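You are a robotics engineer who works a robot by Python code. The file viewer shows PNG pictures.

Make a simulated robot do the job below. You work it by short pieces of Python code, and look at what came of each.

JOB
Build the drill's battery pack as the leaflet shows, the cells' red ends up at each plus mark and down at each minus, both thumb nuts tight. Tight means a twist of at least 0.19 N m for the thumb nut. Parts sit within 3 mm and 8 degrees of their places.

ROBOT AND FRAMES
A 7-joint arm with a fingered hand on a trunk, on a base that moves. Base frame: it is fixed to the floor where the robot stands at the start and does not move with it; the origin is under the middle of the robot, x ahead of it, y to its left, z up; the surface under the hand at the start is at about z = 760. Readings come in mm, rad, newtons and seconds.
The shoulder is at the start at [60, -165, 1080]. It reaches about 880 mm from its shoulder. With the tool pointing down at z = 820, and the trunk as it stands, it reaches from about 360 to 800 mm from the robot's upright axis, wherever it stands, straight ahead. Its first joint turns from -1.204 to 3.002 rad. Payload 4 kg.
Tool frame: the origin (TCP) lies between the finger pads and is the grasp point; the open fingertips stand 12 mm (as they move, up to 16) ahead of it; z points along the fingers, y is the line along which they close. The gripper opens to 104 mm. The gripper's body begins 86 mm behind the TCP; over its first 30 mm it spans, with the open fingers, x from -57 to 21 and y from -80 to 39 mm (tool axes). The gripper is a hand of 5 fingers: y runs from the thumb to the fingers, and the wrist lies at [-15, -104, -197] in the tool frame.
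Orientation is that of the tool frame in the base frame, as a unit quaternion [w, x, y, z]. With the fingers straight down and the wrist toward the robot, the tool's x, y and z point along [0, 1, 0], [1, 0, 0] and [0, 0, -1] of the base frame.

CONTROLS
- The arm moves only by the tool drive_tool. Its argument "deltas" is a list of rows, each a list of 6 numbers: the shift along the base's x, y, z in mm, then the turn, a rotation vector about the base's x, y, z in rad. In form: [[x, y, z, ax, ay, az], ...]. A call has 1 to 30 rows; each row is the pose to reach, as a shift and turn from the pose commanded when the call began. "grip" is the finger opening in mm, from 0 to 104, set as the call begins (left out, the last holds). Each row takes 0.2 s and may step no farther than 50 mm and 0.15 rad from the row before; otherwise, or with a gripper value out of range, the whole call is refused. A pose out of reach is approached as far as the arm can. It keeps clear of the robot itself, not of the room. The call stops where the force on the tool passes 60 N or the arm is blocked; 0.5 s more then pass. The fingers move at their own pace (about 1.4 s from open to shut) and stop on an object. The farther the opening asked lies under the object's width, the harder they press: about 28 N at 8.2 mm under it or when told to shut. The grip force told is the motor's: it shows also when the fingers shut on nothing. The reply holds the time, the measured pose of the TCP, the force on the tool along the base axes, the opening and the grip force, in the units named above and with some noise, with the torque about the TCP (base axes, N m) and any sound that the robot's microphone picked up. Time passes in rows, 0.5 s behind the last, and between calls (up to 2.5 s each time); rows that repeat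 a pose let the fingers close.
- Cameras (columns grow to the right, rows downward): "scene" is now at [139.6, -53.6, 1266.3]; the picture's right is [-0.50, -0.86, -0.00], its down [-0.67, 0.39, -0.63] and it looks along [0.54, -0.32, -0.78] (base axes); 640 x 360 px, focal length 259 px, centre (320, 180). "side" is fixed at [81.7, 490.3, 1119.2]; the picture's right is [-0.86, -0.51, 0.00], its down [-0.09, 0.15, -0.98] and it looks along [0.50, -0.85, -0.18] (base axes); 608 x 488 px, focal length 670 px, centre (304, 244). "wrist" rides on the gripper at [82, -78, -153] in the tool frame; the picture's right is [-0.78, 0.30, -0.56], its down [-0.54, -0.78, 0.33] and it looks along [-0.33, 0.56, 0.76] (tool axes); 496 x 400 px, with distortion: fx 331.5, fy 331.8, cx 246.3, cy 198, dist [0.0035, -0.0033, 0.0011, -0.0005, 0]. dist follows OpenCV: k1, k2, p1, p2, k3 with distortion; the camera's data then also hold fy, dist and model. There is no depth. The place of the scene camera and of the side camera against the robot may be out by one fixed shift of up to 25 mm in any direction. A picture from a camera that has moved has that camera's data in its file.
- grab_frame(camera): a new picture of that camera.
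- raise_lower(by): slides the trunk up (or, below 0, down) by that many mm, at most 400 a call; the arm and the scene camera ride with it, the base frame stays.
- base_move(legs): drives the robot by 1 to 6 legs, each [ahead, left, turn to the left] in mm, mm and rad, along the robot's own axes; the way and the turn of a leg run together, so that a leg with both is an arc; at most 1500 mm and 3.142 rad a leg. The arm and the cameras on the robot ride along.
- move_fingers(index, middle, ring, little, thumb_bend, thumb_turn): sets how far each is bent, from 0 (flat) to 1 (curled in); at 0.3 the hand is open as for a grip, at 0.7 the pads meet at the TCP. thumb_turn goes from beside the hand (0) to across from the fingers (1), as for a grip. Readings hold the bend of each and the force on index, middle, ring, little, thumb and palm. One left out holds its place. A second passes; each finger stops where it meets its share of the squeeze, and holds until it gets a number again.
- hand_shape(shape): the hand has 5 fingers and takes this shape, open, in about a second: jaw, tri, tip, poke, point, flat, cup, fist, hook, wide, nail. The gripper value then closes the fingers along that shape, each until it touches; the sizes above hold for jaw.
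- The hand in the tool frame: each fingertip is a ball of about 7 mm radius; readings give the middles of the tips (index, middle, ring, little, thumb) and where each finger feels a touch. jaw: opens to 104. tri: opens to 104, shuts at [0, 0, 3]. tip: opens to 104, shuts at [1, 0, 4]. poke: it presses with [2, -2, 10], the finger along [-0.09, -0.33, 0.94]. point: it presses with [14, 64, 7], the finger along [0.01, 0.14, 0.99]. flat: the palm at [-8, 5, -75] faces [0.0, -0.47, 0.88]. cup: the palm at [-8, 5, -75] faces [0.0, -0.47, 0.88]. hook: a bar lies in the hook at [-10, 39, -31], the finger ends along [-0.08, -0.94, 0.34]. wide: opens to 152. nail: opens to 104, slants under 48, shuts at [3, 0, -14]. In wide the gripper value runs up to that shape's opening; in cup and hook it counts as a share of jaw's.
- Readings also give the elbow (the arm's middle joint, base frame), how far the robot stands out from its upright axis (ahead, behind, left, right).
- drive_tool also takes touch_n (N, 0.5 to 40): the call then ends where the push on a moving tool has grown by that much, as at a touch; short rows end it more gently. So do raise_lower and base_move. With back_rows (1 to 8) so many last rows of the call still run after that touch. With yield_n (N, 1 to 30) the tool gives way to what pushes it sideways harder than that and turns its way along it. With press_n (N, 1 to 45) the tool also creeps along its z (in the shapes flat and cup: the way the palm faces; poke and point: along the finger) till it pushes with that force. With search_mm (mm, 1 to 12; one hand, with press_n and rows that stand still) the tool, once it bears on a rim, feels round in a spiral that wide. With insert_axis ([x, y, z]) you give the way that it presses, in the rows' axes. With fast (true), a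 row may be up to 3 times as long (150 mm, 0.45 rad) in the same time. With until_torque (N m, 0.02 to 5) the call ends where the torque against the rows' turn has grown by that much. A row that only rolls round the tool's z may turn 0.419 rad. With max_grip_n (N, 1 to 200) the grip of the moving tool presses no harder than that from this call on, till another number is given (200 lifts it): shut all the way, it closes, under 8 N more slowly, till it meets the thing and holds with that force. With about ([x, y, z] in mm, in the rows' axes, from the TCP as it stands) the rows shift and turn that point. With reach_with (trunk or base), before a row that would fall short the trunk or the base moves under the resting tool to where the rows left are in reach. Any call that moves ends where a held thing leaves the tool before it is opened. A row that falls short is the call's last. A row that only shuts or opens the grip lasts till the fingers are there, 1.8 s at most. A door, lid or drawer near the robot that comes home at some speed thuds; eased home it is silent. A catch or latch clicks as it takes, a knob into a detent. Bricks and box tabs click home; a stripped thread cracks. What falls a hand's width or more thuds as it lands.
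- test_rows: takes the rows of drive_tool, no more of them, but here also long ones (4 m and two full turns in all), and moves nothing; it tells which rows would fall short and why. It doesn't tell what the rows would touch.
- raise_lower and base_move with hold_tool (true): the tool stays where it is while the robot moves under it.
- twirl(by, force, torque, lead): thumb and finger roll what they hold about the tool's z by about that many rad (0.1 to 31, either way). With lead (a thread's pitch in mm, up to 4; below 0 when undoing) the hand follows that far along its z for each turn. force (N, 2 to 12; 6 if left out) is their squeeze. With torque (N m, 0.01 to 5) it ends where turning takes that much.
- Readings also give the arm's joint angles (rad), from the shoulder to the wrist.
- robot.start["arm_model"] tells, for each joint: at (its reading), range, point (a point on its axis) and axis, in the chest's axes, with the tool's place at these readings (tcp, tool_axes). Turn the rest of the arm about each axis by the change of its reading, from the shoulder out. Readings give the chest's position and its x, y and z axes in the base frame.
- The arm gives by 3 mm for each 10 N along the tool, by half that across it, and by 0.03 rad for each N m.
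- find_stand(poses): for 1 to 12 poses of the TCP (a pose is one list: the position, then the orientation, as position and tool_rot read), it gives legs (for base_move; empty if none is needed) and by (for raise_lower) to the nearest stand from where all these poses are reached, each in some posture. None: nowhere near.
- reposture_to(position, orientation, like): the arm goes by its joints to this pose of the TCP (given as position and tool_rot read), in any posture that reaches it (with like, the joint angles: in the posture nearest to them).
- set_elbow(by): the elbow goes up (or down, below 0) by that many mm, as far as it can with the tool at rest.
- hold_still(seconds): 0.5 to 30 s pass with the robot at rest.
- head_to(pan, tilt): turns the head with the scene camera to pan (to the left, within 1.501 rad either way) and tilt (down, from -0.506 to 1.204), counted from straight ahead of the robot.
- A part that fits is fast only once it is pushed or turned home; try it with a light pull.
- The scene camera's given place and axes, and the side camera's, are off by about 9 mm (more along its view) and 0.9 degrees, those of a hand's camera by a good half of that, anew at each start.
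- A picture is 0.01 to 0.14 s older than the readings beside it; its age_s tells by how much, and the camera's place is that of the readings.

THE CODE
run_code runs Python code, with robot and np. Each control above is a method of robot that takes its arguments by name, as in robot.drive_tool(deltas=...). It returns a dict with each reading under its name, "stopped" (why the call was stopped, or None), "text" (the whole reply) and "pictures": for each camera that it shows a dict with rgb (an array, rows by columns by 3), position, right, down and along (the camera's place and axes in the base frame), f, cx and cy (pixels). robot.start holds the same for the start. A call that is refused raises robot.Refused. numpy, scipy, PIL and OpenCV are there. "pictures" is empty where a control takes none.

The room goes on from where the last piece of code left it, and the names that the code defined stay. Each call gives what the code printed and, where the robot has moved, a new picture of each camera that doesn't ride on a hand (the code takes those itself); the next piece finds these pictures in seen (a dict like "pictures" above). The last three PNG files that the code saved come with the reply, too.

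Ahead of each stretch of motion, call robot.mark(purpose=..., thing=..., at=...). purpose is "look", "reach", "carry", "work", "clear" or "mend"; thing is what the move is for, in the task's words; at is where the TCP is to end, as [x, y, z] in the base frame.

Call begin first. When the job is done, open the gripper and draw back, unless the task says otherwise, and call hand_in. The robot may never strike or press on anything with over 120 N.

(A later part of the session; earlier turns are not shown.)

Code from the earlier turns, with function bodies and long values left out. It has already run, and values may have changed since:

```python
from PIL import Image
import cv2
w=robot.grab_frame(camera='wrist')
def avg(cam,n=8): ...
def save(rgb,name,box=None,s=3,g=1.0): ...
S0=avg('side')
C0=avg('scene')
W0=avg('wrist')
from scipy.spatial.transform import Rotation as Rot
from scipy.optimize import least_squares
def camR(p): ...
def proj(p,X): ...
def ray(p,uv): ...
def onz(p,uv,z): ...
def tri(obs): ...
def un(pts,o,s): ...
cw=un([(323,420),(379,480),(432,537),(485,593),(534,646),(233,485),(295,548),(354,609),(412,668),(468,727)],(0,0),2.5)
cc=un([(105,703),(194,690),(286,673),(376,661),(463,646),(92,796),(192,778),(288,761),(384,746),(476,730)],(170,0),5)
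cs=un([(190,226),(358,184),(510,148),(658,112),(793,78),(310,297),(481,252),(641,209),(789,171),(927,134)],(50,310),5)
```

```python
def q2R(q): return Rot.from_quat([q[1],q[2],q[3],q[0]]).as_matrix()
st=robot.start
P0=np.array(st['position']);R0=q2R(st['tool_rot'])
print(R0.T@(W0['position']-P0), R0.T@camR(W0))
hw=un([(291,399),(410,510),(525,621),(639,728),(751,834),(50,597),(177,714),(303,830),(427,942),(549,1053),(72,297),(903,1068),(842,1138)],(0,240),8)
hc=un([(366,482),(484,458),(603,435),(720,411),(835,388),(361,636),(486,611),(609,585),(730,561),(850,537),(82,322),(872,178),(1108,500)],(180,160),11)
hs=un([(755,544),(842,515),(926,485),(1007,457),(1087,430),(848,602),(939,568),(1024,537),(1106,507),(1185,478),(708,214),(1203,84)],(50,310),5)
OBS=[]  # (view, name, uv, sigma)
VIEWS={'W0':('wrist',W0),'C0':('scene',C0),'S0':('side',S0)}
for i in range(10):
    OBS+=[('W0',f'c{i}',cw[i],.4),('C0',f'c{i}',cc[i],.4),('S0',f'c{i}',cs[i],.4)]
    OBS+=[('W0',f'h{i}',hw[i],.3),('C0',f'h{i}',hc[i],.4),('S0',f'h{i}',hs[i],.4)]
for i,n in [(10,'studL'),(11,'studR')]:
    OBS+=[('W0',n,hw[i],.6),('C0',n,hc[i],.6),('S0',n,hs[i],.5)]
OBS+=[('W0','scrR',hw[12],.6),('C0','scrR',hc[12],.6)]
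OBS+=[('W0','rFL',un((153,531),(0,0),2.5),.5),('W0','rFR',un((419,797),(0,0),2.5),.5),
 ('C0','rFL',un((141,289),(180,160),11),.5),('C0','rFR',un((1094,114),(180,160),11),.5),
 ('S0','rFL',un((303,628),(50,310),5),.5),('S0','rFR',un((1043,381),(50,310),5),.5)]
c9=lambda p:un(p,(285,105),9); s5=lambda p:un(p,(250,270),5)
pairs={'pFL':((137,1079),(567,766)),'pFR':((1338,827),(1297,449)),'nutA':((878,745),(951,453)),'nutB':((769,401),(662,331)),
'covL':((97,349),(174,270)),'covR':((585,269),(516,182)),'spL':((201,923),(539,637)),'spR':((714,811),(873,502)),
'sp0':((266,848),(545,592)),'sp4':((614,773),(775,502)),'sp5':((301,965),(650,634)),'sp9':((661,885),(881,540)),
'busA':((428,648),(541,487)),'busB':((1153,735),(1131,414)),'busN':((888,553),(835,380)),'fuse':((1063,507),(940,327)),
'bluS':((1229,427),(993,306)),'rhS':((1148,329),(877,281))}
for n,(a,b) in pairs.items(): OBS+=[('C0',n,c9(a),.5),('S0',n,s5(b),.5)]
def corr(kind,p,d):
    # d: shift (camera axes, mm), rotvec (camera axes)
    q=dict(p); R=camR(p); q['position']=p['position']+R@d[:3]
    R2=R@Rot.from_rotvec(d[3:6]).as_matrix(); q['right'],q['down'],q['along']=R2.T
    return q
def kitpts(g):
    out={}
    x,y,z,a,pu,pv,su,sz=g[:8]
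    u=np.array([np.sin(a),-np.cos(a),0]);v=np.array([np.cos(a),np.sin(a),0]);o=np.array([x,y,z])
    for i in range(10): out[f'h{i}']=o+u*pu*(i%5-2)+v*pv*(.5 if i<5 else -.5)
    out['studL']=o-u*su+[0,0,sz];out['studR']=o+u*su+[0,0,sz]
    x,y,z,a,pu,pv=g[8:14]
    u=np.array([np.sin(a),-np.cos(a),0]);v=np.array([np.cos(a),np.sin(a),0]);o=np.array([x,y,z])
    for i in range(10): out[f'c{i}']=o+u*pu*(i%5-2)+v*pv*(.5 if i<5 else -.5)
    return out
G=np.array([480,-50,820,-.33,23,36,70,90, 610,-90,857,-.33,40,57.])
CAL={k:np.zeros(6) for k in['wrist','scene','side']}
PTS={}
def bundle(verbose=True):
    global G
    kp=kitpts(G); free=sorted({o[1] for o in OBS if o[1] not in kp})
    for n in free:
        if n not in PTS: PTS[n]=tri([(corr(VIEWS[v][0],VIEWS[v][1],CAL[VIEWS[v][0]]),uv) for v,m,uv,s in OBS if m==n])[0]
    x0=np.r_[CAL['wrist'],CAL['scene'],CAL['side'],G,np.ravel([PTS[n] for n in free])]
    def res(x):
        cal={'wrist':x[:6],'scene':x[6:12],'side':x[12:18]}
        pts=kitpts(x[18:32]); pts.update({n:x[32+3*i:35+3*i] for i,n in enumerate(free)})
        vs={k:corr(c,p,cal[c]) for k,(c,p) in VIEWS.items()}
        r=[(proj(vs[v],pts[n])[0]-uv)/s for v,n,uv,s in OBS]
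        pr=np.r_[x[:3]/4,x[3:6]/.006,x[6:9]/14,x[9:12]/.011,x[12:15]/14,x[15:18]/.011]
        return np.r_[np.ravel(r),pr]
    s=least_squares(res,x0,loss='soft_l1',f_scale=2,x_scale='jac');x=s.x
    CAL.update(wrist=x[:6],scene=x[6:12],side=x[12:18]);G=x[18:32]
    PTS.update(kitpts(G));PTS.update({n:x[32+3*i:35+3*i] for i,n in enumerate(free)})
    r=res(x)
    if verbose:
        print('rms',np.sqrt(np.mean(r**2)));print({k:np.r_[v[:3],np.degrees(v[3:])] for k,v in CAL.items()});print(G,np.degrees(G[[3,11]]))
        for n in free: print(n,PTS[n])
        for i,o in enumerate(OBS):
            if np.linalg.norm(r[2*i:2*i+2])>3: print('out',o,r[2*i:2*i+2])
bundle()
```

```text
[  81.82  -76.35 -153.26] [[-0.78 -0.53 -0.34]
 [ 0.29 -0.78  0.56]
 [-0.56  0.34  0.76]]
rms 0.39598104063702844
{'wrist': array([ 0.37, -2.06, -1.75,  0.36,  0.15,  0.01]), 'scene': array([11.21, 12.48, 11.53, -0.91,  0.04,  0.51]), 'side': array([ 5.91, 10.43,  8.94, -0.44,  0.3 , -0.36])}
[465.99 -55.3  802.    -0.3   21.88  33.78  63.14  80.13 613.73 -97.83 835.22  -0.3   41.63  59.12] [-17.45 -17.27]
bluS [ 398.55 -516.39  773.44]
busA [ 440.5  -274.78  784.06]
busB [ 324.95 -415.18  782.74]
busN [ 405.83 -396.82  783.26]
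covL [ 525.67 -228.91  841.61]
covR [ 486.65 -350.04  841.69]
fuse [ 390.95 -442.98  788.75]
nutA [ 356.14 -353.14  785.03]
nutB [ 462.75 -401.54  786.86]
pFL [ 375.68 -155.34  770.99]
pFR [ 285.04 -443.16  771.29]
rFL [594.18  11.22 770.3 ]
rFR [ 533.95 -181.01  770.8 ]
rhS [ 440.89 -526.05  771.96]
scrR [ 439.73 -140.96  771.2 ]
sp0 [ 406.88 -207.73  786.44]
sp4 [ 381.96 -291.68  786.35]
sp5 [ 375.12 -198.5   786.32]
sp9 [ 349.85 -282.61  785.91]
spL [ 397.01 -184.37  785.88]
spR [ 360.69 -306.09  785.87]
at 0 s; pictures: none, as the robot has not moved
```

```python
def cam(v): k,p=VIEWS[v]; return corr(k,p,CAL[k])
def frame():
    a=G[3]; return np.array([G[0],G[1],0.]),np.array([np.sin(a),-np.cos(a),0]),np.array([np.cos(a),np.sin(a),0])
def K(u,v,z): o,U,V=frame(); return o+U*u+V*v+[0,0,z]
def toK(X): o,U,V=frame(); return np.array([(X-o)@U,(X-o)@V,X[2]])
def onv(p,uv,v=0):
    o,U,V=frame(); d=ray(p,uv); t=(v-(p['position']-o)@V)/(d@V); return p['position']+t*d
for n,pt in dict(p1=(842,356),p2=(1014,302),p3=(1133,262),colL=(716,510),colR=(1203,343),p1b=(845,555),p2b=(1016,495),p3b=(1134,452),thr=(711,288)).items():
    print(n,toK(onv(cam('S0'),un(pt,(50,310),5))))
for n in PTS: print(n,toK(PTS[n]))
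robot.mark(purpose='reach',thing='first cell, red end up',at=[float(x) for x in PTS['c5']])
r=robot.hand_shape(shape='tip');print(r['text'])
w=robot.grab_frame(camera='wrist')['pictures']['wrist'];save(w['rgb'],'w.png',s=2.5)
s=robot.grab_frame(camera='side')['pictures']['side'];save(s['rgb'],'s1.png',(150,0,370,190),5,0.6)
```

```text
p1 [-32.74  -0.   845.2 ]
p2 [ 10.87  -0.   845.42]
p3 [ 43.29   0.   846.18]
colL [-63.15  -0.   821.37]
colR [ 63.39   0.   822.29]
p1b [-32.87   0.   802.35]
p2b [ 11.02  -0.   802.16]
p3b [ 43.54  -0.   802.39]
thr [-63.    -0.   867.34]
bluS [460.09  73.94 773.44]
busA [217.02  41.5  784.06]
busB [385.62 -26.62 782.74]
busN [343.85  45.03 783.26]
covL [147.73 109.   841.61]
covR [274.98 108.1  841.69]
fuse [392.34  44.67 788.75]
nutA [317.08 -15.47 785.03]
nutB [331.28 100.75 786.86]
pFL [122.53 -56.15 770.99]
pFR [424.27 -56.31 771.29]
rFL [-101.9   102.34  770.3 ]
rFR [ 99.55 102.53 770.8 ]
rhS [456.62 117.24 771.96]
scrR [ 89.59   0.64 771.2 ]
sp0 [163.14 -10.68 786.44]
sp4 [250.71  -9.27 786.35]
sp5 [163.87 -43.74 786.32]
sp9 [251.69 -42.63 785.91]
spL [143.82 -27.1  785.88]
spR [270.83 -25.25 785.87]
h0 [-43.76  16.89 802.  ]
h1 [-21.88  16.89 802.  ]
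h2 [  0.    16.89 802.  ]
h3 [ 21.88  16.89 802.  ]
h4 [ 43.76  16.89 802.  ]
h5 [-43.76 -16.89 802.  ]
h6 [-21.88 -16.89 802.  ]
h7 [ -0.   -16.89 802.  ]
h8 [ 21.88 -16.89 802.  ]
h9 [ 43.76 -16.89 802.  ]
studL [-63.14   0.   882.13]
studR [ 63.14  -0.   882.13]
c0 [-87.08 182.99 835.22]
c1 [-45.46 183.13 835.22]
c2 [ -3.83 183.26 835.22]
c3 [ 37.8  183.39 835.22]
c4 [ 79.42 183.52 835.22]
c5 [-86.89 123.87 835.22]
c6 [-45.27 124.   835.22]
c7 [ -3.64 124.14 835.22]
c8 [ 37.98 124.27 835.22]
c9 [ 79.61 124.4  835.22]
time: 0.9
position: [511.3, -105.7, 1083.3]
tool_rot: [-0.002, 0.707, 0.707, -0.001]
wrist_force: [-0.7, 0.4, -0.4]
moment: [0.01, 0.02, -0.01]
width: 102.9
grip_force: 0.1
shape: tip
bend: [0.31, 0.9, 0.92, 0.92, 0.3, 0.97]
finger forces: [0.0, 0.0, 0.0, 0.1, 0.0, 0.1]
fingertips: [[0.9, 58.0, 2.5], [-8.6, -3.8, -42.1], [-24.4, -7.3, -50.9], [-37.2, -8.9, -55.2], [0.3, -58.8, 1.8]]
joint angles: [1.628, 0.712, -0.976, 1.958, -1.923, 1.888, -2.086]
elbow: [325.4, -373.6, 1106.5]
trunk travel left (down, up): [-575.0, 335.0]
robot x, y, heading: [-1.9, 1.1, -0.0]
stands out: [579.0, 240.0, 240.0, 454.0]
chest position: [3.0, -2.0, 1081.2]
chest axes: [[1.0, 0.0, -0.0025], [0.0, 1.0, 0.0025], [0.0025, -0.0025, 1.0]]
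head pan, tilt: [-0.529, 0.888]
at 1 s; pictures: scene, side, w.png, s1.png
```

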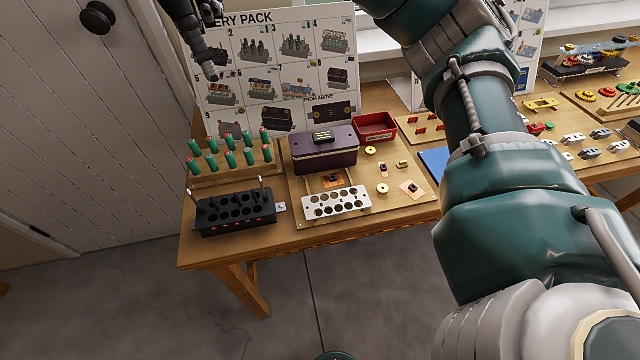

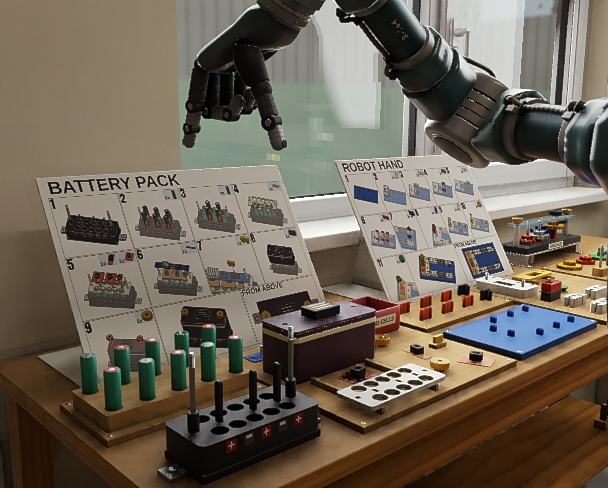

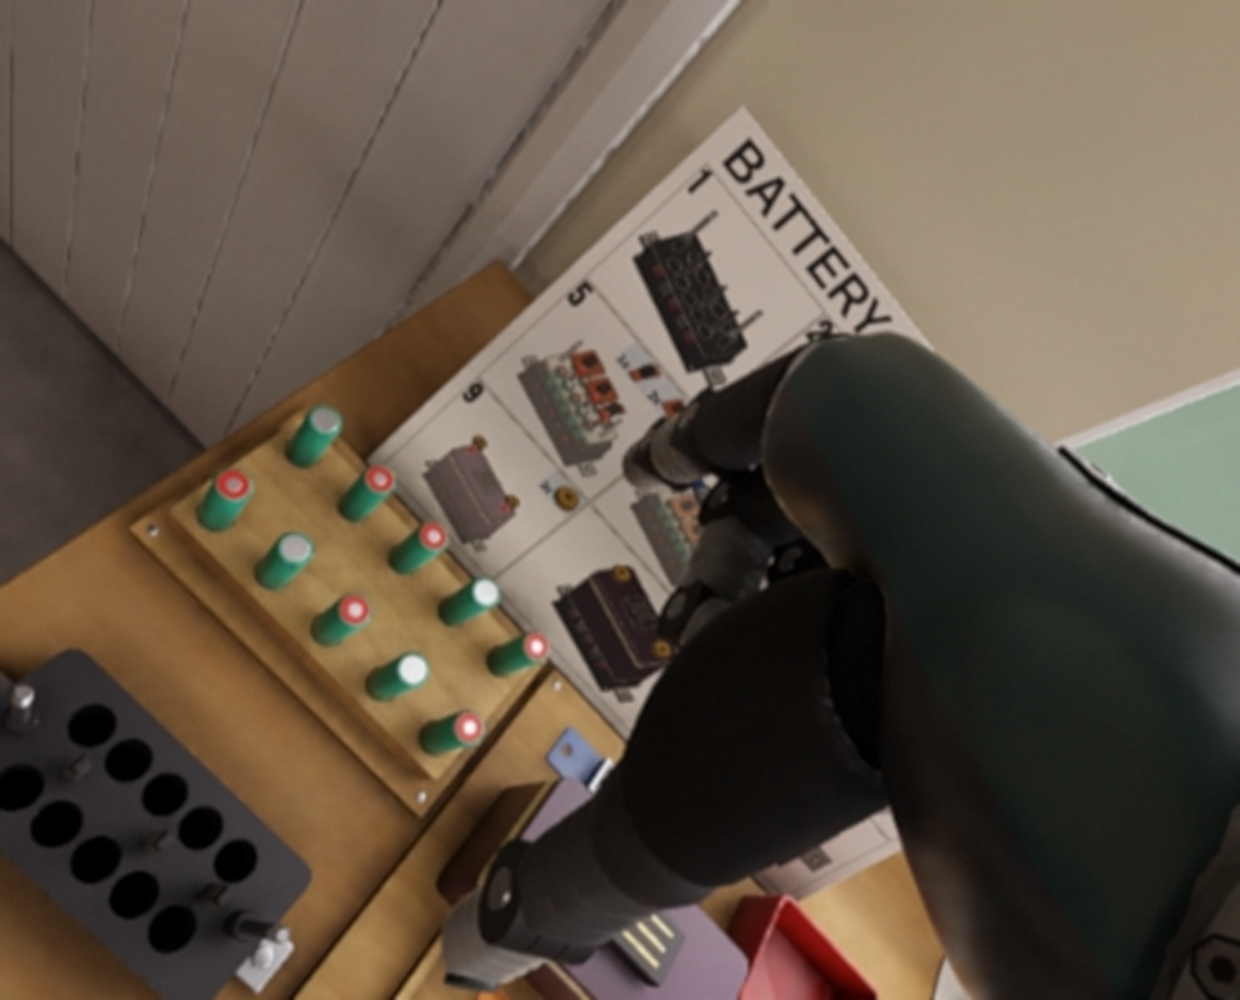

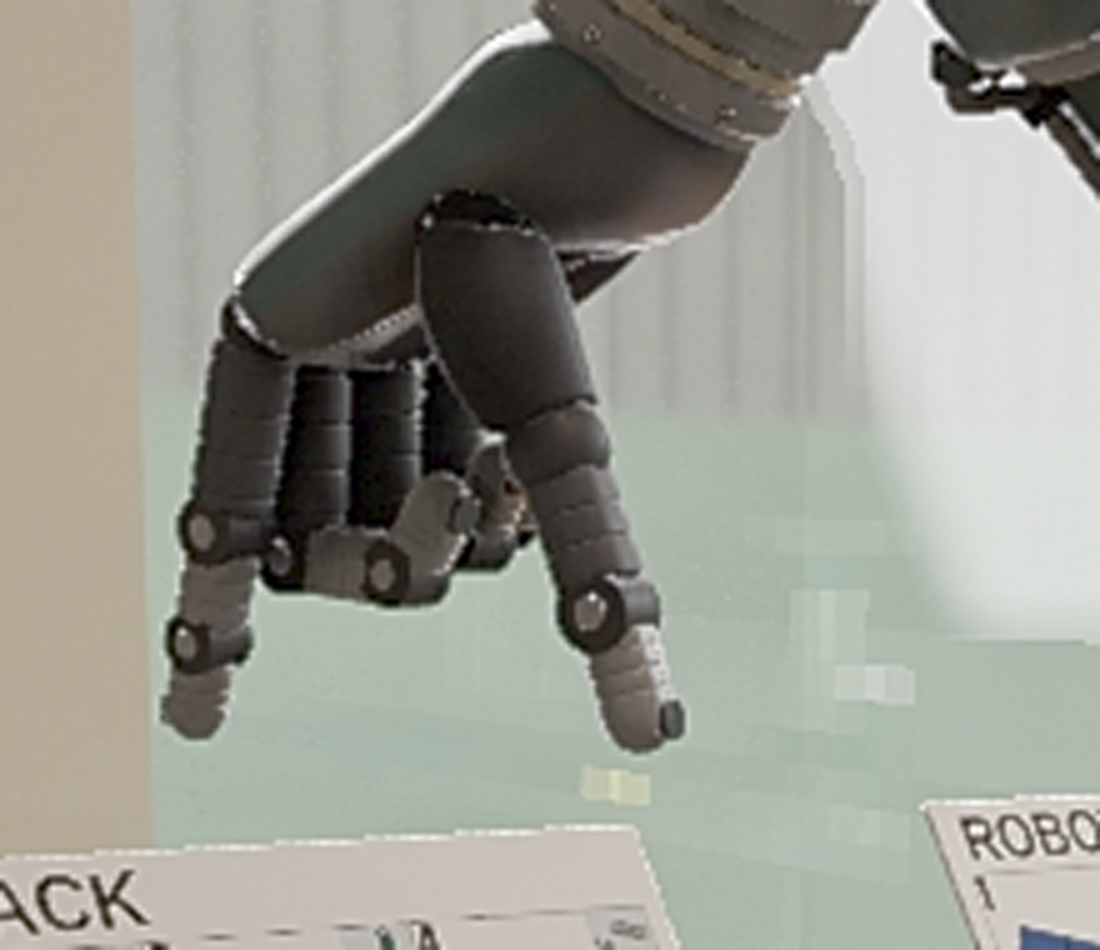

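```python
LAST=r
def pose(r=None):
    r=r or LAST; return np.array(r['position'],float),q2R(np.array(r['tool_rot'])/np.linalg.norm(r['tool_rot']))
def Rpsi(psi,tx=0,ty=0):
    h=G[3]+np.radians(psi); y=np.array([np.cos(h),np.sin(h),0]); z=np.array([0,0,-1.]); R=np.array([np.cross(y,z),y,z]).T
    return R@Rot.from_rotvec(np.radians([tx,ty,0])).as_matrix()
def plan(wps,v=40,acc=14,rad=25,start=None,wrot=.135):
    P,R=start or pose()
    Ps=[P]+[np.array(w[0],float) for w in wps]; Rs=[R]
    for w in wps: Rs.append(Rs[-1] if w[1] is None else w[1])
    rv=[Rot.from_matrix(x@R.T).as_rotvec() for x in Rs]
    k=v/wrot
    N=[np.r_[p-P,a*k] for p,a in zip(Ps,rv)]
    pts=[N[0]]
    for i in range(1,len(N)-1):
        a,b,c=N[i-1],N[i],N[i+1]; la=np.linalg.norm(b-a); lc=np.linalg.norm(c-b)
        if la<1e-6 or lc<1e-6: continue
        rr=wps[i-1][2] if len(wps[i-1])>2 else rad
        d=min(rr,la/2 if i>1 else la,lc/2 if i<len(N)-2 else lc); p0=b+(a-b)*d/la; p1=b+(c-b)*d/lc
        pts+=[(1-t)**2*p0+2*t*(1-t)*b+t*t*p1 for t in np.linspace(0,1,12)]
    pts.append(N[-1]); pts=np.array(pts)
    dd=np.diff(pts,axis=0); s=np.r_[0,np.cumsum(np.maximum(np.linalg.norm(dd[:,:3],axis=1),np.linalg.norm(dd[:,3:],axis=1))+1e-9)]; L=s[-1]
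    n=1
    while True:
        st=np.array([min(v,acc*(i+.7),acc*.8*(n-i-.5)) for i in range(n)])
        if st.sum()>=L: break
        n+=1
    ss=np.cumsum(st)*L/st.sum()
    rows=np.array([np.interp(ss,s,pts[:,j]) for j in range(6)]).T; rows[:,3:]/=k
    return rows
def brief(r):
    P,R=pose(r); o,U,V=frame(); F=np.array(r['wrist_force'])
    psi=np.degrees(np.arctan2(-R[:,1]@U,R[:,1]@V))
    print('t',r['time'],'K',toK(P),'psi %.1f'%psi,'tilt',np.degrees([R[:,2]@U,R[:,2]@V]),'F',np.array([F@U,F@V,F[2]]),'M',r['moment'],'w',r['width'],'g',r['grip_force'],'stop',r['stopped'])
    for l in r['text'].split('\n'):
        if l.split(':')[0] not in KN: print('   ',l)
KN={'time','position','tool_rot','wrist_force','moment','width','grip_force','shape','bend','finger forces','fingertips','joint angles','elbow','trunk travel left (down, up)','robot x, y, heading','stands out','chest position','chest axes','head pan, tilt'}
def drive(rows,**kw):
    global LAST
    LAST=robot.drive_tool(deltas=[[float(x) for x in r] for r in rows],**kw); brief(LAST); return LAST
def go(wps,v=40,acc=14,rad=25,hold=0,**kw):
    rows=list(plan(wps,v,acc,rad)); rows+=[rows[-1]]*hold
    return drive(rows,**kw)
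def mark(p,t,at): robot.mark(purpose=p,thing=t,at=[round(float(x),1) for x in at])
def snap(name,c='wrist'):
    p=robot.grab_frame(camera=c)['pictures'][c]; VIEWS[name]=(c,p); POSES[name]=LAST; return p
POSES={}
for n,ob in dict(TL=[('S0',(36.5,178)),('W0',(297,43))],TR=[('S0',(277,165.5)),('C0',(354,1.5))],n9=[('S0',(88,328)),('W0',(189,157)),('C0',(207.5,115))],nut=[('S0',(146.5,315.5)),('W0',(226,199)),('C0',(241,110))]).items():
    X,e=tri([(cam(v),np.array(uv)) for v,uv in ob]); print(n,toK(X),e)
P,R=pose()
for n,uv,x in [('itip',(193,710),.9),('ttip',(638,715),.3),('mtip',(440,502),-8.6),('mPIP',(292,555),-8),('mDIP',(395,572),-8),('iPIP',(218,528),3),('iDIP',(205,642),2),('tIP',(605,610),2)]:
    p=cam('S0');d=ray(p,un(uv,(150,0),5));t=(x-(p['position']-P)@R[:,0])/(d@R[:,0]);print(n,R.T@(p['position']+t*d-P))
for psi in [-90,-45,0,45,90,135]:
  for nm,X in [('rack',K(-87,124,835)),('base',K(-44,-17,835)),('baseR',K(44,17,835))]:
    t=robot.test_rows(deltas=[list(map(float,np.r_[X+[0,0,100]-P,Rot.from_matrix(Rpsi(psi)@R.T).as_rotvec()])),list(map(float,np.r_[X-P,Rot.from_matrix(Rpsi(psi)@R.T).as_rotvec()]))])
    print(psi,nm,t['text'][:250])
```

```text
TL [ -62.7   371.41 1024.34] [0.6375312636867247, 0.7038479887770295]
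TR [ 350.97  367.83 1022.71] [0.024531458773543888, 0.01999072841863805]
n9 [-49.3  265.48 838.81] [0.2768292389353894, 0.41852519019165574, 0.25416554170015937]
nut [ 34.   265.01 839.16] [0.1577357689028822, 0.24687500437240306, 0.14983079095740978]
itip [ 0.9  63.59  4.69]
ttip [  0.3  -53.98   3.28]
mtip [ -8.6    1.89 -40.34]
mPIP [ -8.    41.77 -29.29]
mDIP [ -8.    13.69 -25.63]
iPIP [  3.    53.35 -34.98]
iDIP [  2.    58.7  -10.32]
tIP [  2.   -47.11 -17.93]
-90 rack every row is in reach
fingertips at the last pose, as now bent (base frame): [[593.0, -64.0, 832.0], [602.0, -1.0, 877.0], [588.0, 7.0, 886.0], [577.0, 12.0, 890.0], [627.0, 48.0, 833.0]]
-90 base every row is in reach
fingertips at the last pose, as now bent (base frame): [[446.0, -62.0, 832.0], [455.0, 0.0, 877.0], [441.0, 9.0, 886.0], [430.0, 13.0, 890.0], [480.0, 50.0, 833.0]]
-90 baseR every row is in reach
fingertips at the last pose, as now bent (base frame): [[452.0, -156.0, 832.0], [461.0, -94.0, 877.0], [447.0, -86.0, 886.0], [436.0, -81.0, 890.0], [486.0, -45.0, 833.0]]
-45 rack every row is in reach
fingertips at the last pose, as now bent (base frame): [[637.0, -59.0, 832.0], [600.0, -8.0, 877.0], [584.0, -12.0, 886.0], [572.0, -17.0, 890.0], [582.0, 44.0, 833.0]]
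-45 base every row is in reach
fingertips at the last pose, as now bent (base frame): [[490.0, -58.0, 832.0], [452.0, -7.0, 877.0], [436.0, -11.0, 886.0], [425.0, -16.0, 890.0], [435.0, 46.0, 833.0]]
-45 baseR every row is in reach
fingertips at the last pose, as now bent (base frame): [[496.0, -152.0, 832.0], [458.0, -101.0, 877.0], [442.0, -105.0, 886.0], [431.0, -110.0, 890.0], [441.0, -49.0, 833.0]]
0 rack every row is in reach
fingertips at the last pose, as now bent (base frame): [[665.0, -24.0, 832.0], [603.0, -15.0, 877.0], [594.0, -29.0, 886.0], [590.0, -40.0, 890.0], [553.0, 10.0, 833.0]]
0 base every row is in reach
fingertips at the last pose, as now bent (base frame): [[518.0, -23.0, 832.0], [455.0, -14.0, 877.0], [447.0, -28.0, 886.0], [442.0, -39.0, 890.0], [406.0, 11.0, 833.0]]
0 baseR every row is in reach
fingertips at the last pose, as now bent (base frame): [[524.0, -117.0, 832.0], [461.0, -108.0, 877.0], [453.0, -122.0, 886.0], [448.0, -133.0, 890.0], [412.0, -83.0, 833.0]]
45 rack every row is in reach
fingertips at the last pose, as now bent (base frame): [[660.0, 20.0, 832.0], [610.0, -18.0, 877.0], [614.0, -34.0, 886.0], [618.0, -45.0, 890.0], [557.0, -35.0, 833.0]]
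45 base every row is in reach
fingertips at the last pose, as now bent (base frame): [[513.0, 21.0, 832.0], [462.0, -16.0, 877.0], [466.0, -33.0, 886.0], [471.0, -44.0, 890.0], [410.0, -34.0, 833.0]]
45 baseR every row is in reach
fingertips at the last pose, as now bent (base frame): [[519.0, -73.0, 832.0], [468.0, -111.0, 877.0], [472.0, -127.0, 886.0], [477.0, -138.0, 890.0], [416.0, -128.0, 833.0]]
90 rack would fall short: row 1, 2 (row 1: joint 7 at its end (1 is at the shoulder); short by 67.0 mm and 0.419 rad; another posture of the arm reaches the last pose; with reach_with the robot looks for a place from which the rows are in reach)
fingertips a
90 base would fall short: row 1, 2 (row 1: joint 7 at its end (1 is at the shoulder); short by 26.0 mm and 0.192 rad; another posture of the arm reaches the last pose; with reach_with the robot looks for a place from which the rows are in reach)
fingertips a
90 baseR would fall short: row 1, 2 (row 1: joint 7 at its end (1 is at the shoulder); short by 43.0 mm and 0.367 rad; another posture of the arm reaches the last pose; with reach_with the robot looks for a place from which the rows are in reach)
fingertips a
135 rack would fall short: row 1, 2 (row 1: joint 7 at its end (1 is at the shoulder); short by 118.0 mm and 1.204 rad; another posture of the arm reaches the last pose; with reach_with the robot looks for a place from which the rows are in reach)
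fingertips 
135 base would fall short: row 1, 2 (row 1: joint 7 at its end (1 is at the shoulder); short by 95.0 mm and 1.065 rad; another posture of the arm reaches the last pose; with reach_with the robot looks for a place from which the rows are in reach)
fingertips a
135 baseR would fall short: row 1, 2 (row 1: joint 7 at its end (1 is at the shoulder); short by 87.0 mm and 1.169 rad; another posture of the arm reaches the last pose; with reach_with the robot looks for a place from which the rows are in reach)
fingertips a
at 1 s; pictures: scene, side
```

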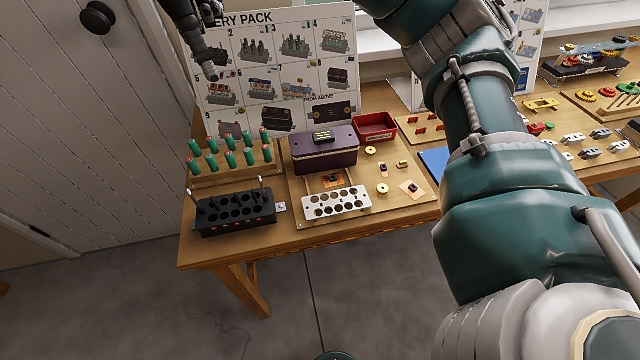

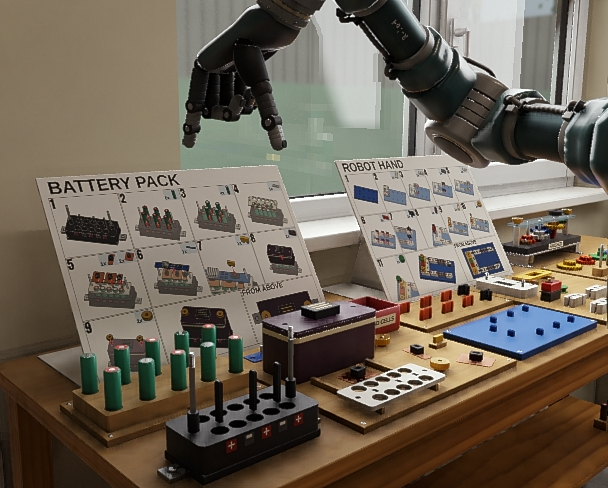

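```python
X=PTS['c5'].copy();X[2]=875
mark('reach','first cell, red end up',PTS['c5'])
r=go([(X+[0,0,60],Rpsi(5)),(X,Rpsi(5))],grip=34,rad=50,hold=1)
print(r['fingertips'],r['bend'],r['joint angles'],r['pictures'].keys())
p=snap('W1');save(p['rgb'],'w.png',s=2.5,g=.8)
s=snap('S1','side');c=snap('C1','scene')
save(s['rgb'],'s1.png',(40,200,260,420),5,0.6)
save(c['rgb'],'s2.png',(130,60,290,200),7,0.6)
```

```text
t 4.0 K [-88.23 121.96 874.5 ] psi 5.0 tilt [-0.1   0.06] F [-1.18 -0.58 -1.  ] M [-0.02, 0.01, 0.0] w 33.0 g 0.1 stop None
    joints allow a turn about the tool's z of: [2.094, -1.047]
[[0.4, 23.3, 3.2], [-9.1, -4.2, -47.0], [-25.4, -7.6, -55.3], [-37.4, -8.4, -61.9], [-0.1, -24.9, 3.7]] [0.57, 0.93, 0.95, 0.96, 0.57, 1.0] [1.422, 0.438, -1.412, 1.681, -2.34, 1.578, -1.738] dict_keys([])
at 4 s; pictures: scene, side, w.png, s1.png, s2.png
```

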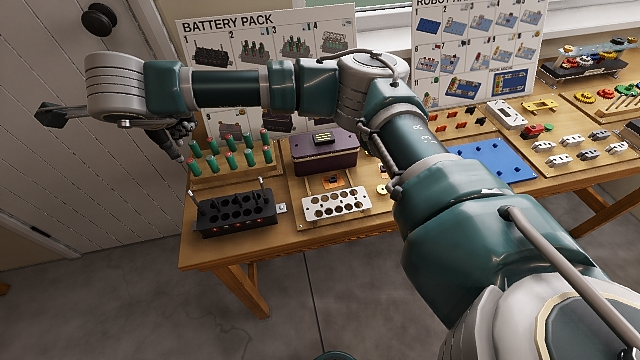

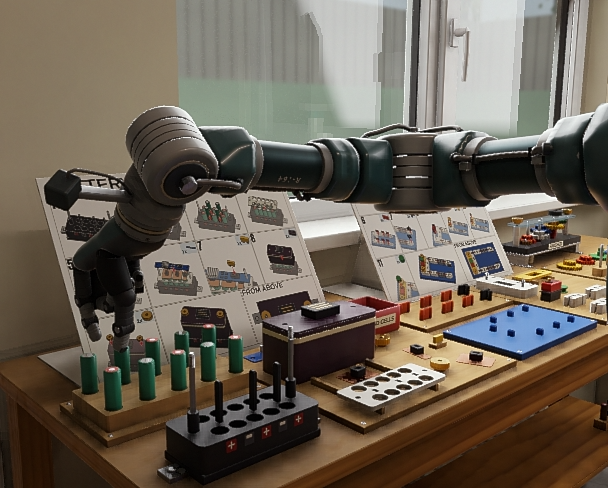

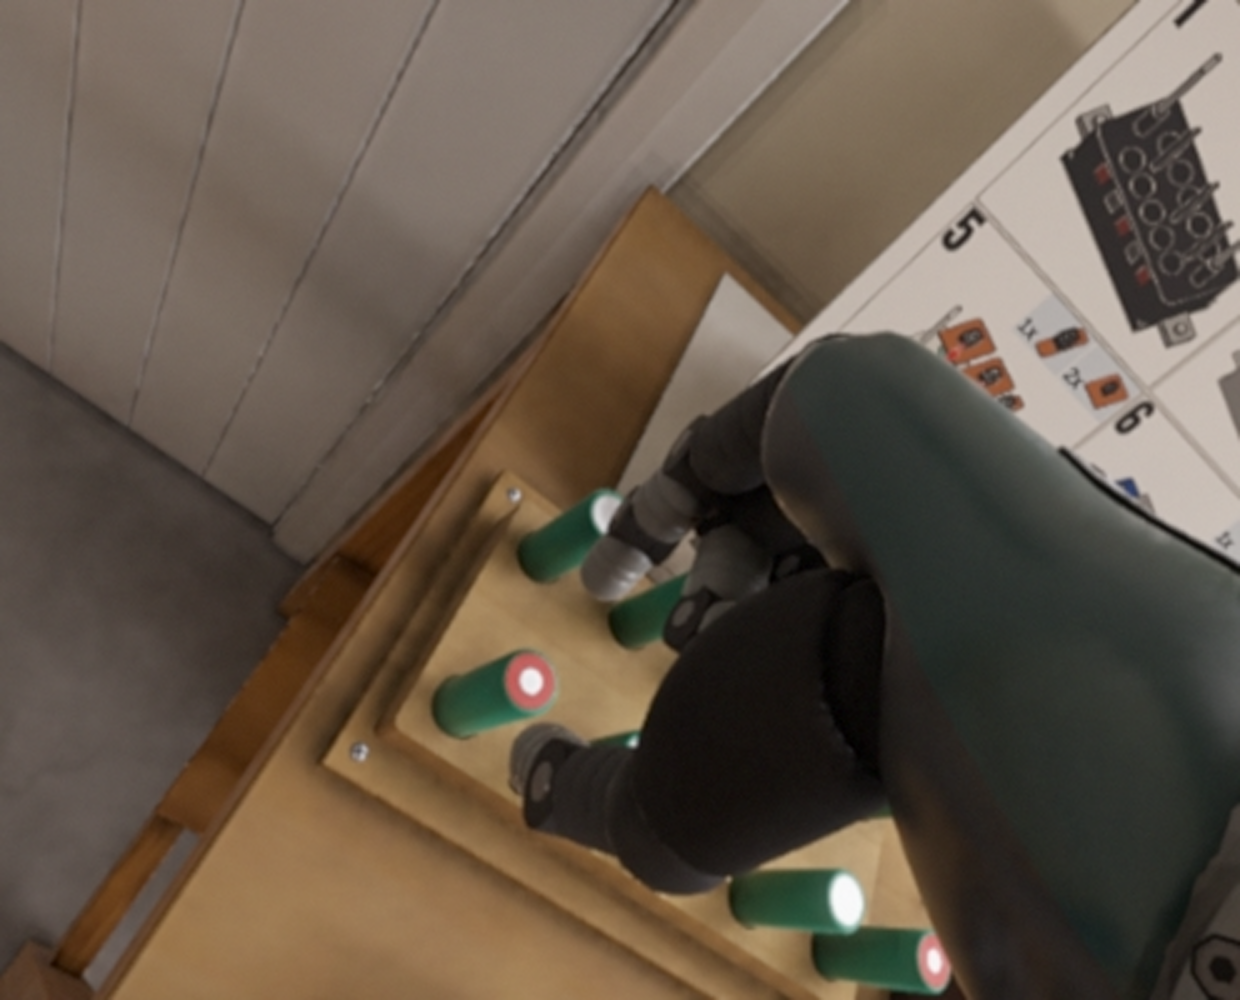

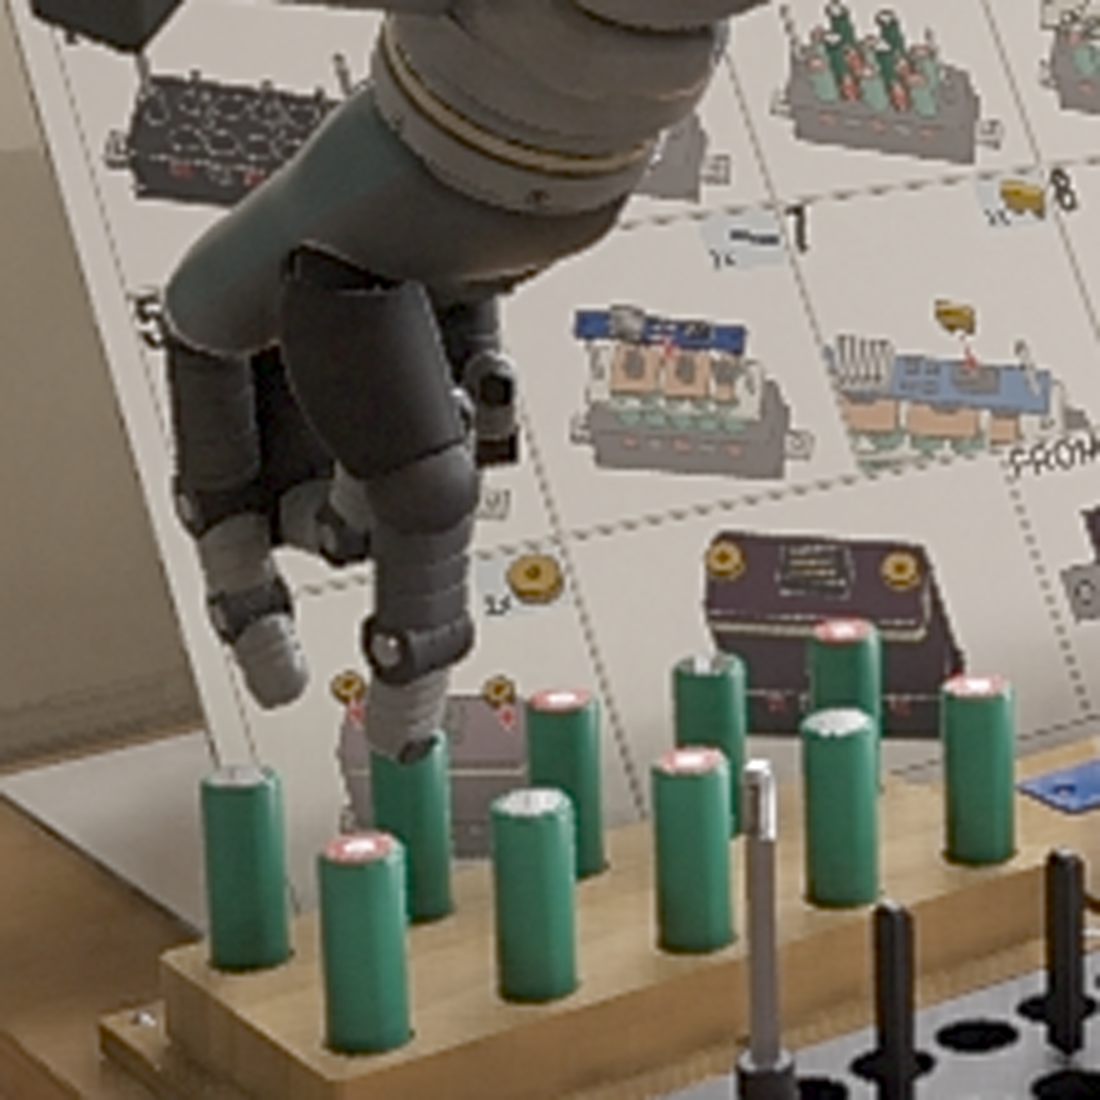

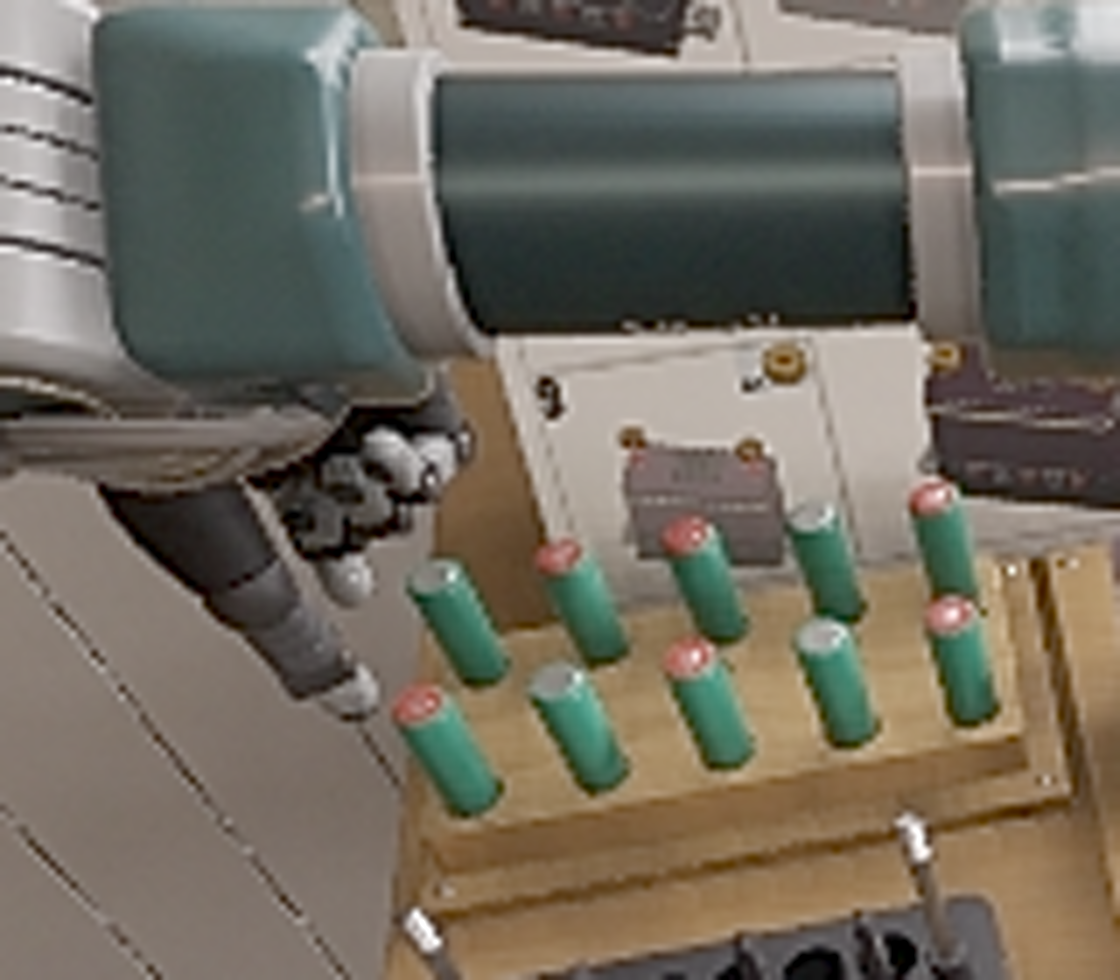

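```python
FIX={}
def tipw(r,i): P,R=pose(r); return P+R@np.array(r['fingertips'][i])
def bundle(verbose=True,show=()):
    global G
    kp=kitpts(G); free=sorted({o[1] for o in OBS if o[1] not in kp and o[1] not in FIX})
    for n in free:
        if n not in PTS: PTS[n]=tri([(cam(v),uv) for v,m,uv,s in OBS if m==n])[0]
    vn=sorted({o[0] for o in OBS if VIEWS[o[0]][0]=='wrist'}); nf=32+3*len(free)
    x0=np.r_[CAL['wrist'],CAL['scene'],CAL['side'],G,np.ravel([PTS[n] for n in free]),np.zeros(6*len(vn))]
    byv={}
    for i,o in enumerate(OBS): byv.setdefault(o[0],[]).append(i)
    UV=np.array([o[2] for o in OBS]);SG=np.array([o[3] for o in OBS])[:,None]
    def res(x):
        cal={'wrist':x[:6],'scene':x[6:12],'side':x[12:18]}
        pts=kitpts(x[18:32]); pts.update({n:x[32+3*i:35+3*i] for i,n in enumerate(free)}); pts.update(FIX)
        r=np.zeros((len(OBS),2))
        for v,ii in byv.items():
            c,p=VIEWS[v]; d=cal[c]+(x[nf+6*vn.index(v):nf+6*vn.index(v)+6] if v in vn else 0)
            r[ii]=proj(corr(c,p,d),np.array([pts[OBS[i][1]] for i in ii]))
        r=(r-UV)/SG
        pr=np.r_[x[:3]/4,x[3:6]/.006,x[6:9]/14,x[9:12]/.011,x[12:15]/14,x[15:18]/.011,x[nf:]/np.tile([.3,.3,.3,.001,.001,.001],len(vn))]
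        return np.r_[np.ravel(r),pr]
    s=least_squares(res,x0,loss='soft_l1',f_scale=2,x_scale='jac',max_nfev=40);x=s.x
    CAL.update(wrist=x[:6],scene=x[6:12],side=x[12:18]);G=x[18:32]
    PTS.update(kitpts(G));PTS.update({n:x[32+3*i:35+3*i] for i,n in enumerate(free)})
    r=res(x)
    if verbose:
        print('rms',np.sqrt(np.mean(r**2)));print({k:np.r_[v[:3],np.degrees(v[3:])] for k,v in CAL.items()});print(G,np.degrees(G[[3,11]]))
        for n in show: print(n,toK(PTS[n]))
        for i,o in enumerate(OBS):
            if np.linalg.norm(r[2*i:2*i+2])>2.5: print('out',o,r[2*i:2*i+2])
def over(v,name,pts=(),box=None,s=5,g=.8,circ=(),lines=()):
    p=cam(v); a=255*(np.asarray(p['rgb'],float)/255)**g
    box=box or (0,0,a.shape[1],a.shape[0]); a=a[box[1]:box[3],box[0]:box[2]]
    a=np.clip(cv2.resize(a.astype(np.float32),None,fx=s,fy=s,interpolation=cv2.INTER_CUBIC),0,255).astype(np.uint8).copy()
    T=lambda X:((proj(p,X)-box[:2]+.5)*s-.5)
    for X in pts:
        u=T(X)[0]; cv2.drawMarker(a,(int(round(u[0])),int(round(u[1]))),(0,255,255),cv2.MARKER_CROSS,9,1)
    for X,rr,*ball in circ:
        t=np.linspace(0,2*np.pi,40)
        if ball:
            d=X-p['position'];d/=np.linalg.norm(d);e1=np.cross(d,[0,0,1.]);e1/=np.linalg.norm(e1);e2=np.cross(d,e1)
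        else: e1,e2=np.eye(3)[:2]
        cv2.polylines(a,[np.round(T(X+rr*(np.outer(np.cos(t),e1)+np.outer(np.sin(t),e2)))*16).astype(np.int32)],True,(255,255,0),1,cv2.LINE_AA,4)
    for L in lines: cv2.polylines(a,[np.round(T(np.array(L))*16).astype(np.int32)],False,(255,255,0),1,cv2.LINE_AA,4)
    Image.fromarray(a).save(name)
FIX.update(i0=tipw(POSES['W1'],0),t0=tipw(POSES['W1'],4))
P1,R1=np.array([511.3,-105.7,1083.3]),R0
FIX.update(iS=P1+R1@[0.9,58,2.5],tS=P1+R1@[.3,-58.8,1.8],mS=P1+R1@[-8.6,-3.8,-42.1])
w25=lambda p:un(p,(0,0),2.5)
OBS+=[('W1','c5',w25((531,681)),.4),('W1','c8',w25((847,901)),.5),('W1','c9',w25((934,960)),.5),('W1','rFL',w25((359,751)),.5),('W1','rBL',w25((514,495)),.5),('S0','rBL',un((93,469),(50,310),5),.5),
('W1','i0',w25((609,572)),1.2),('W1','t0',w25((541,755)),1.5),
('S1','i0',un((275,678),(40,200),5),.8),('S1','t0',un((405,727),(40,200),5),.8),('C1','i0',un((347,580),(130,60),7),.6),('C1','t0',un((353,692),(130,60),7),.6),
('S0','iS',un((193,710),(150,0),5),.8),('S0','tS',un((638,715),(150,0),5),.8),('S0','mS',un((440,502),(150,0),5),1.),
('C1','c5',un((419,706),(130,60),7),.4),('C1','c9',un((950,611),(130,60),7),.4),('C1','c4',un((931,495),(130,60),7),.4),('C1','c1',un((560,556),(130,60),7),.4)]
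bundle(show=['c5','rFL','pFL'])
over('W1','w.png',[PTS[n] for n in ['rFL','rBL']],(120,170,380,400),5,circ=[(PTS[f'c{i}'],9) for i in range(10)]+[(FIX['i0'],7,1),(FIX['t0'],7,1)])
over('S1','s1.png',[],(60,280,180,400),9,g=.6,circ=[(PTS[f'c{i}'],9) for i in range(10)]+[(FIX['i0'],7,1),(FIX['t0'],7,1)])
```

```text
rms 0.4253199694558794
{'wrist': array([ 6.4 ,  1.2 , -3.1 ,  0.43,  0.07,  0.14]), 'scene': array([17.86, 12.  ,  8.55, -0.85, -0.  ,  0.63]), 'side': array([ 9.12,  9.84,  6.21, -0.37,  0.37, -0.23])}
[ 465.24  -60.13  801.18   -0.31   22.08   34.1    63.7    80.82  614.13 -103.18  835.09   -0.3    41.98   59.66] [-17.52 -17.36]
c5 [-87.66 124.87 835.09]
rFL [-103.17  103.22  769.53]
pFL [123.55 -56.62 769.66]
at 4 s; pictures: w.png, s1.png
```

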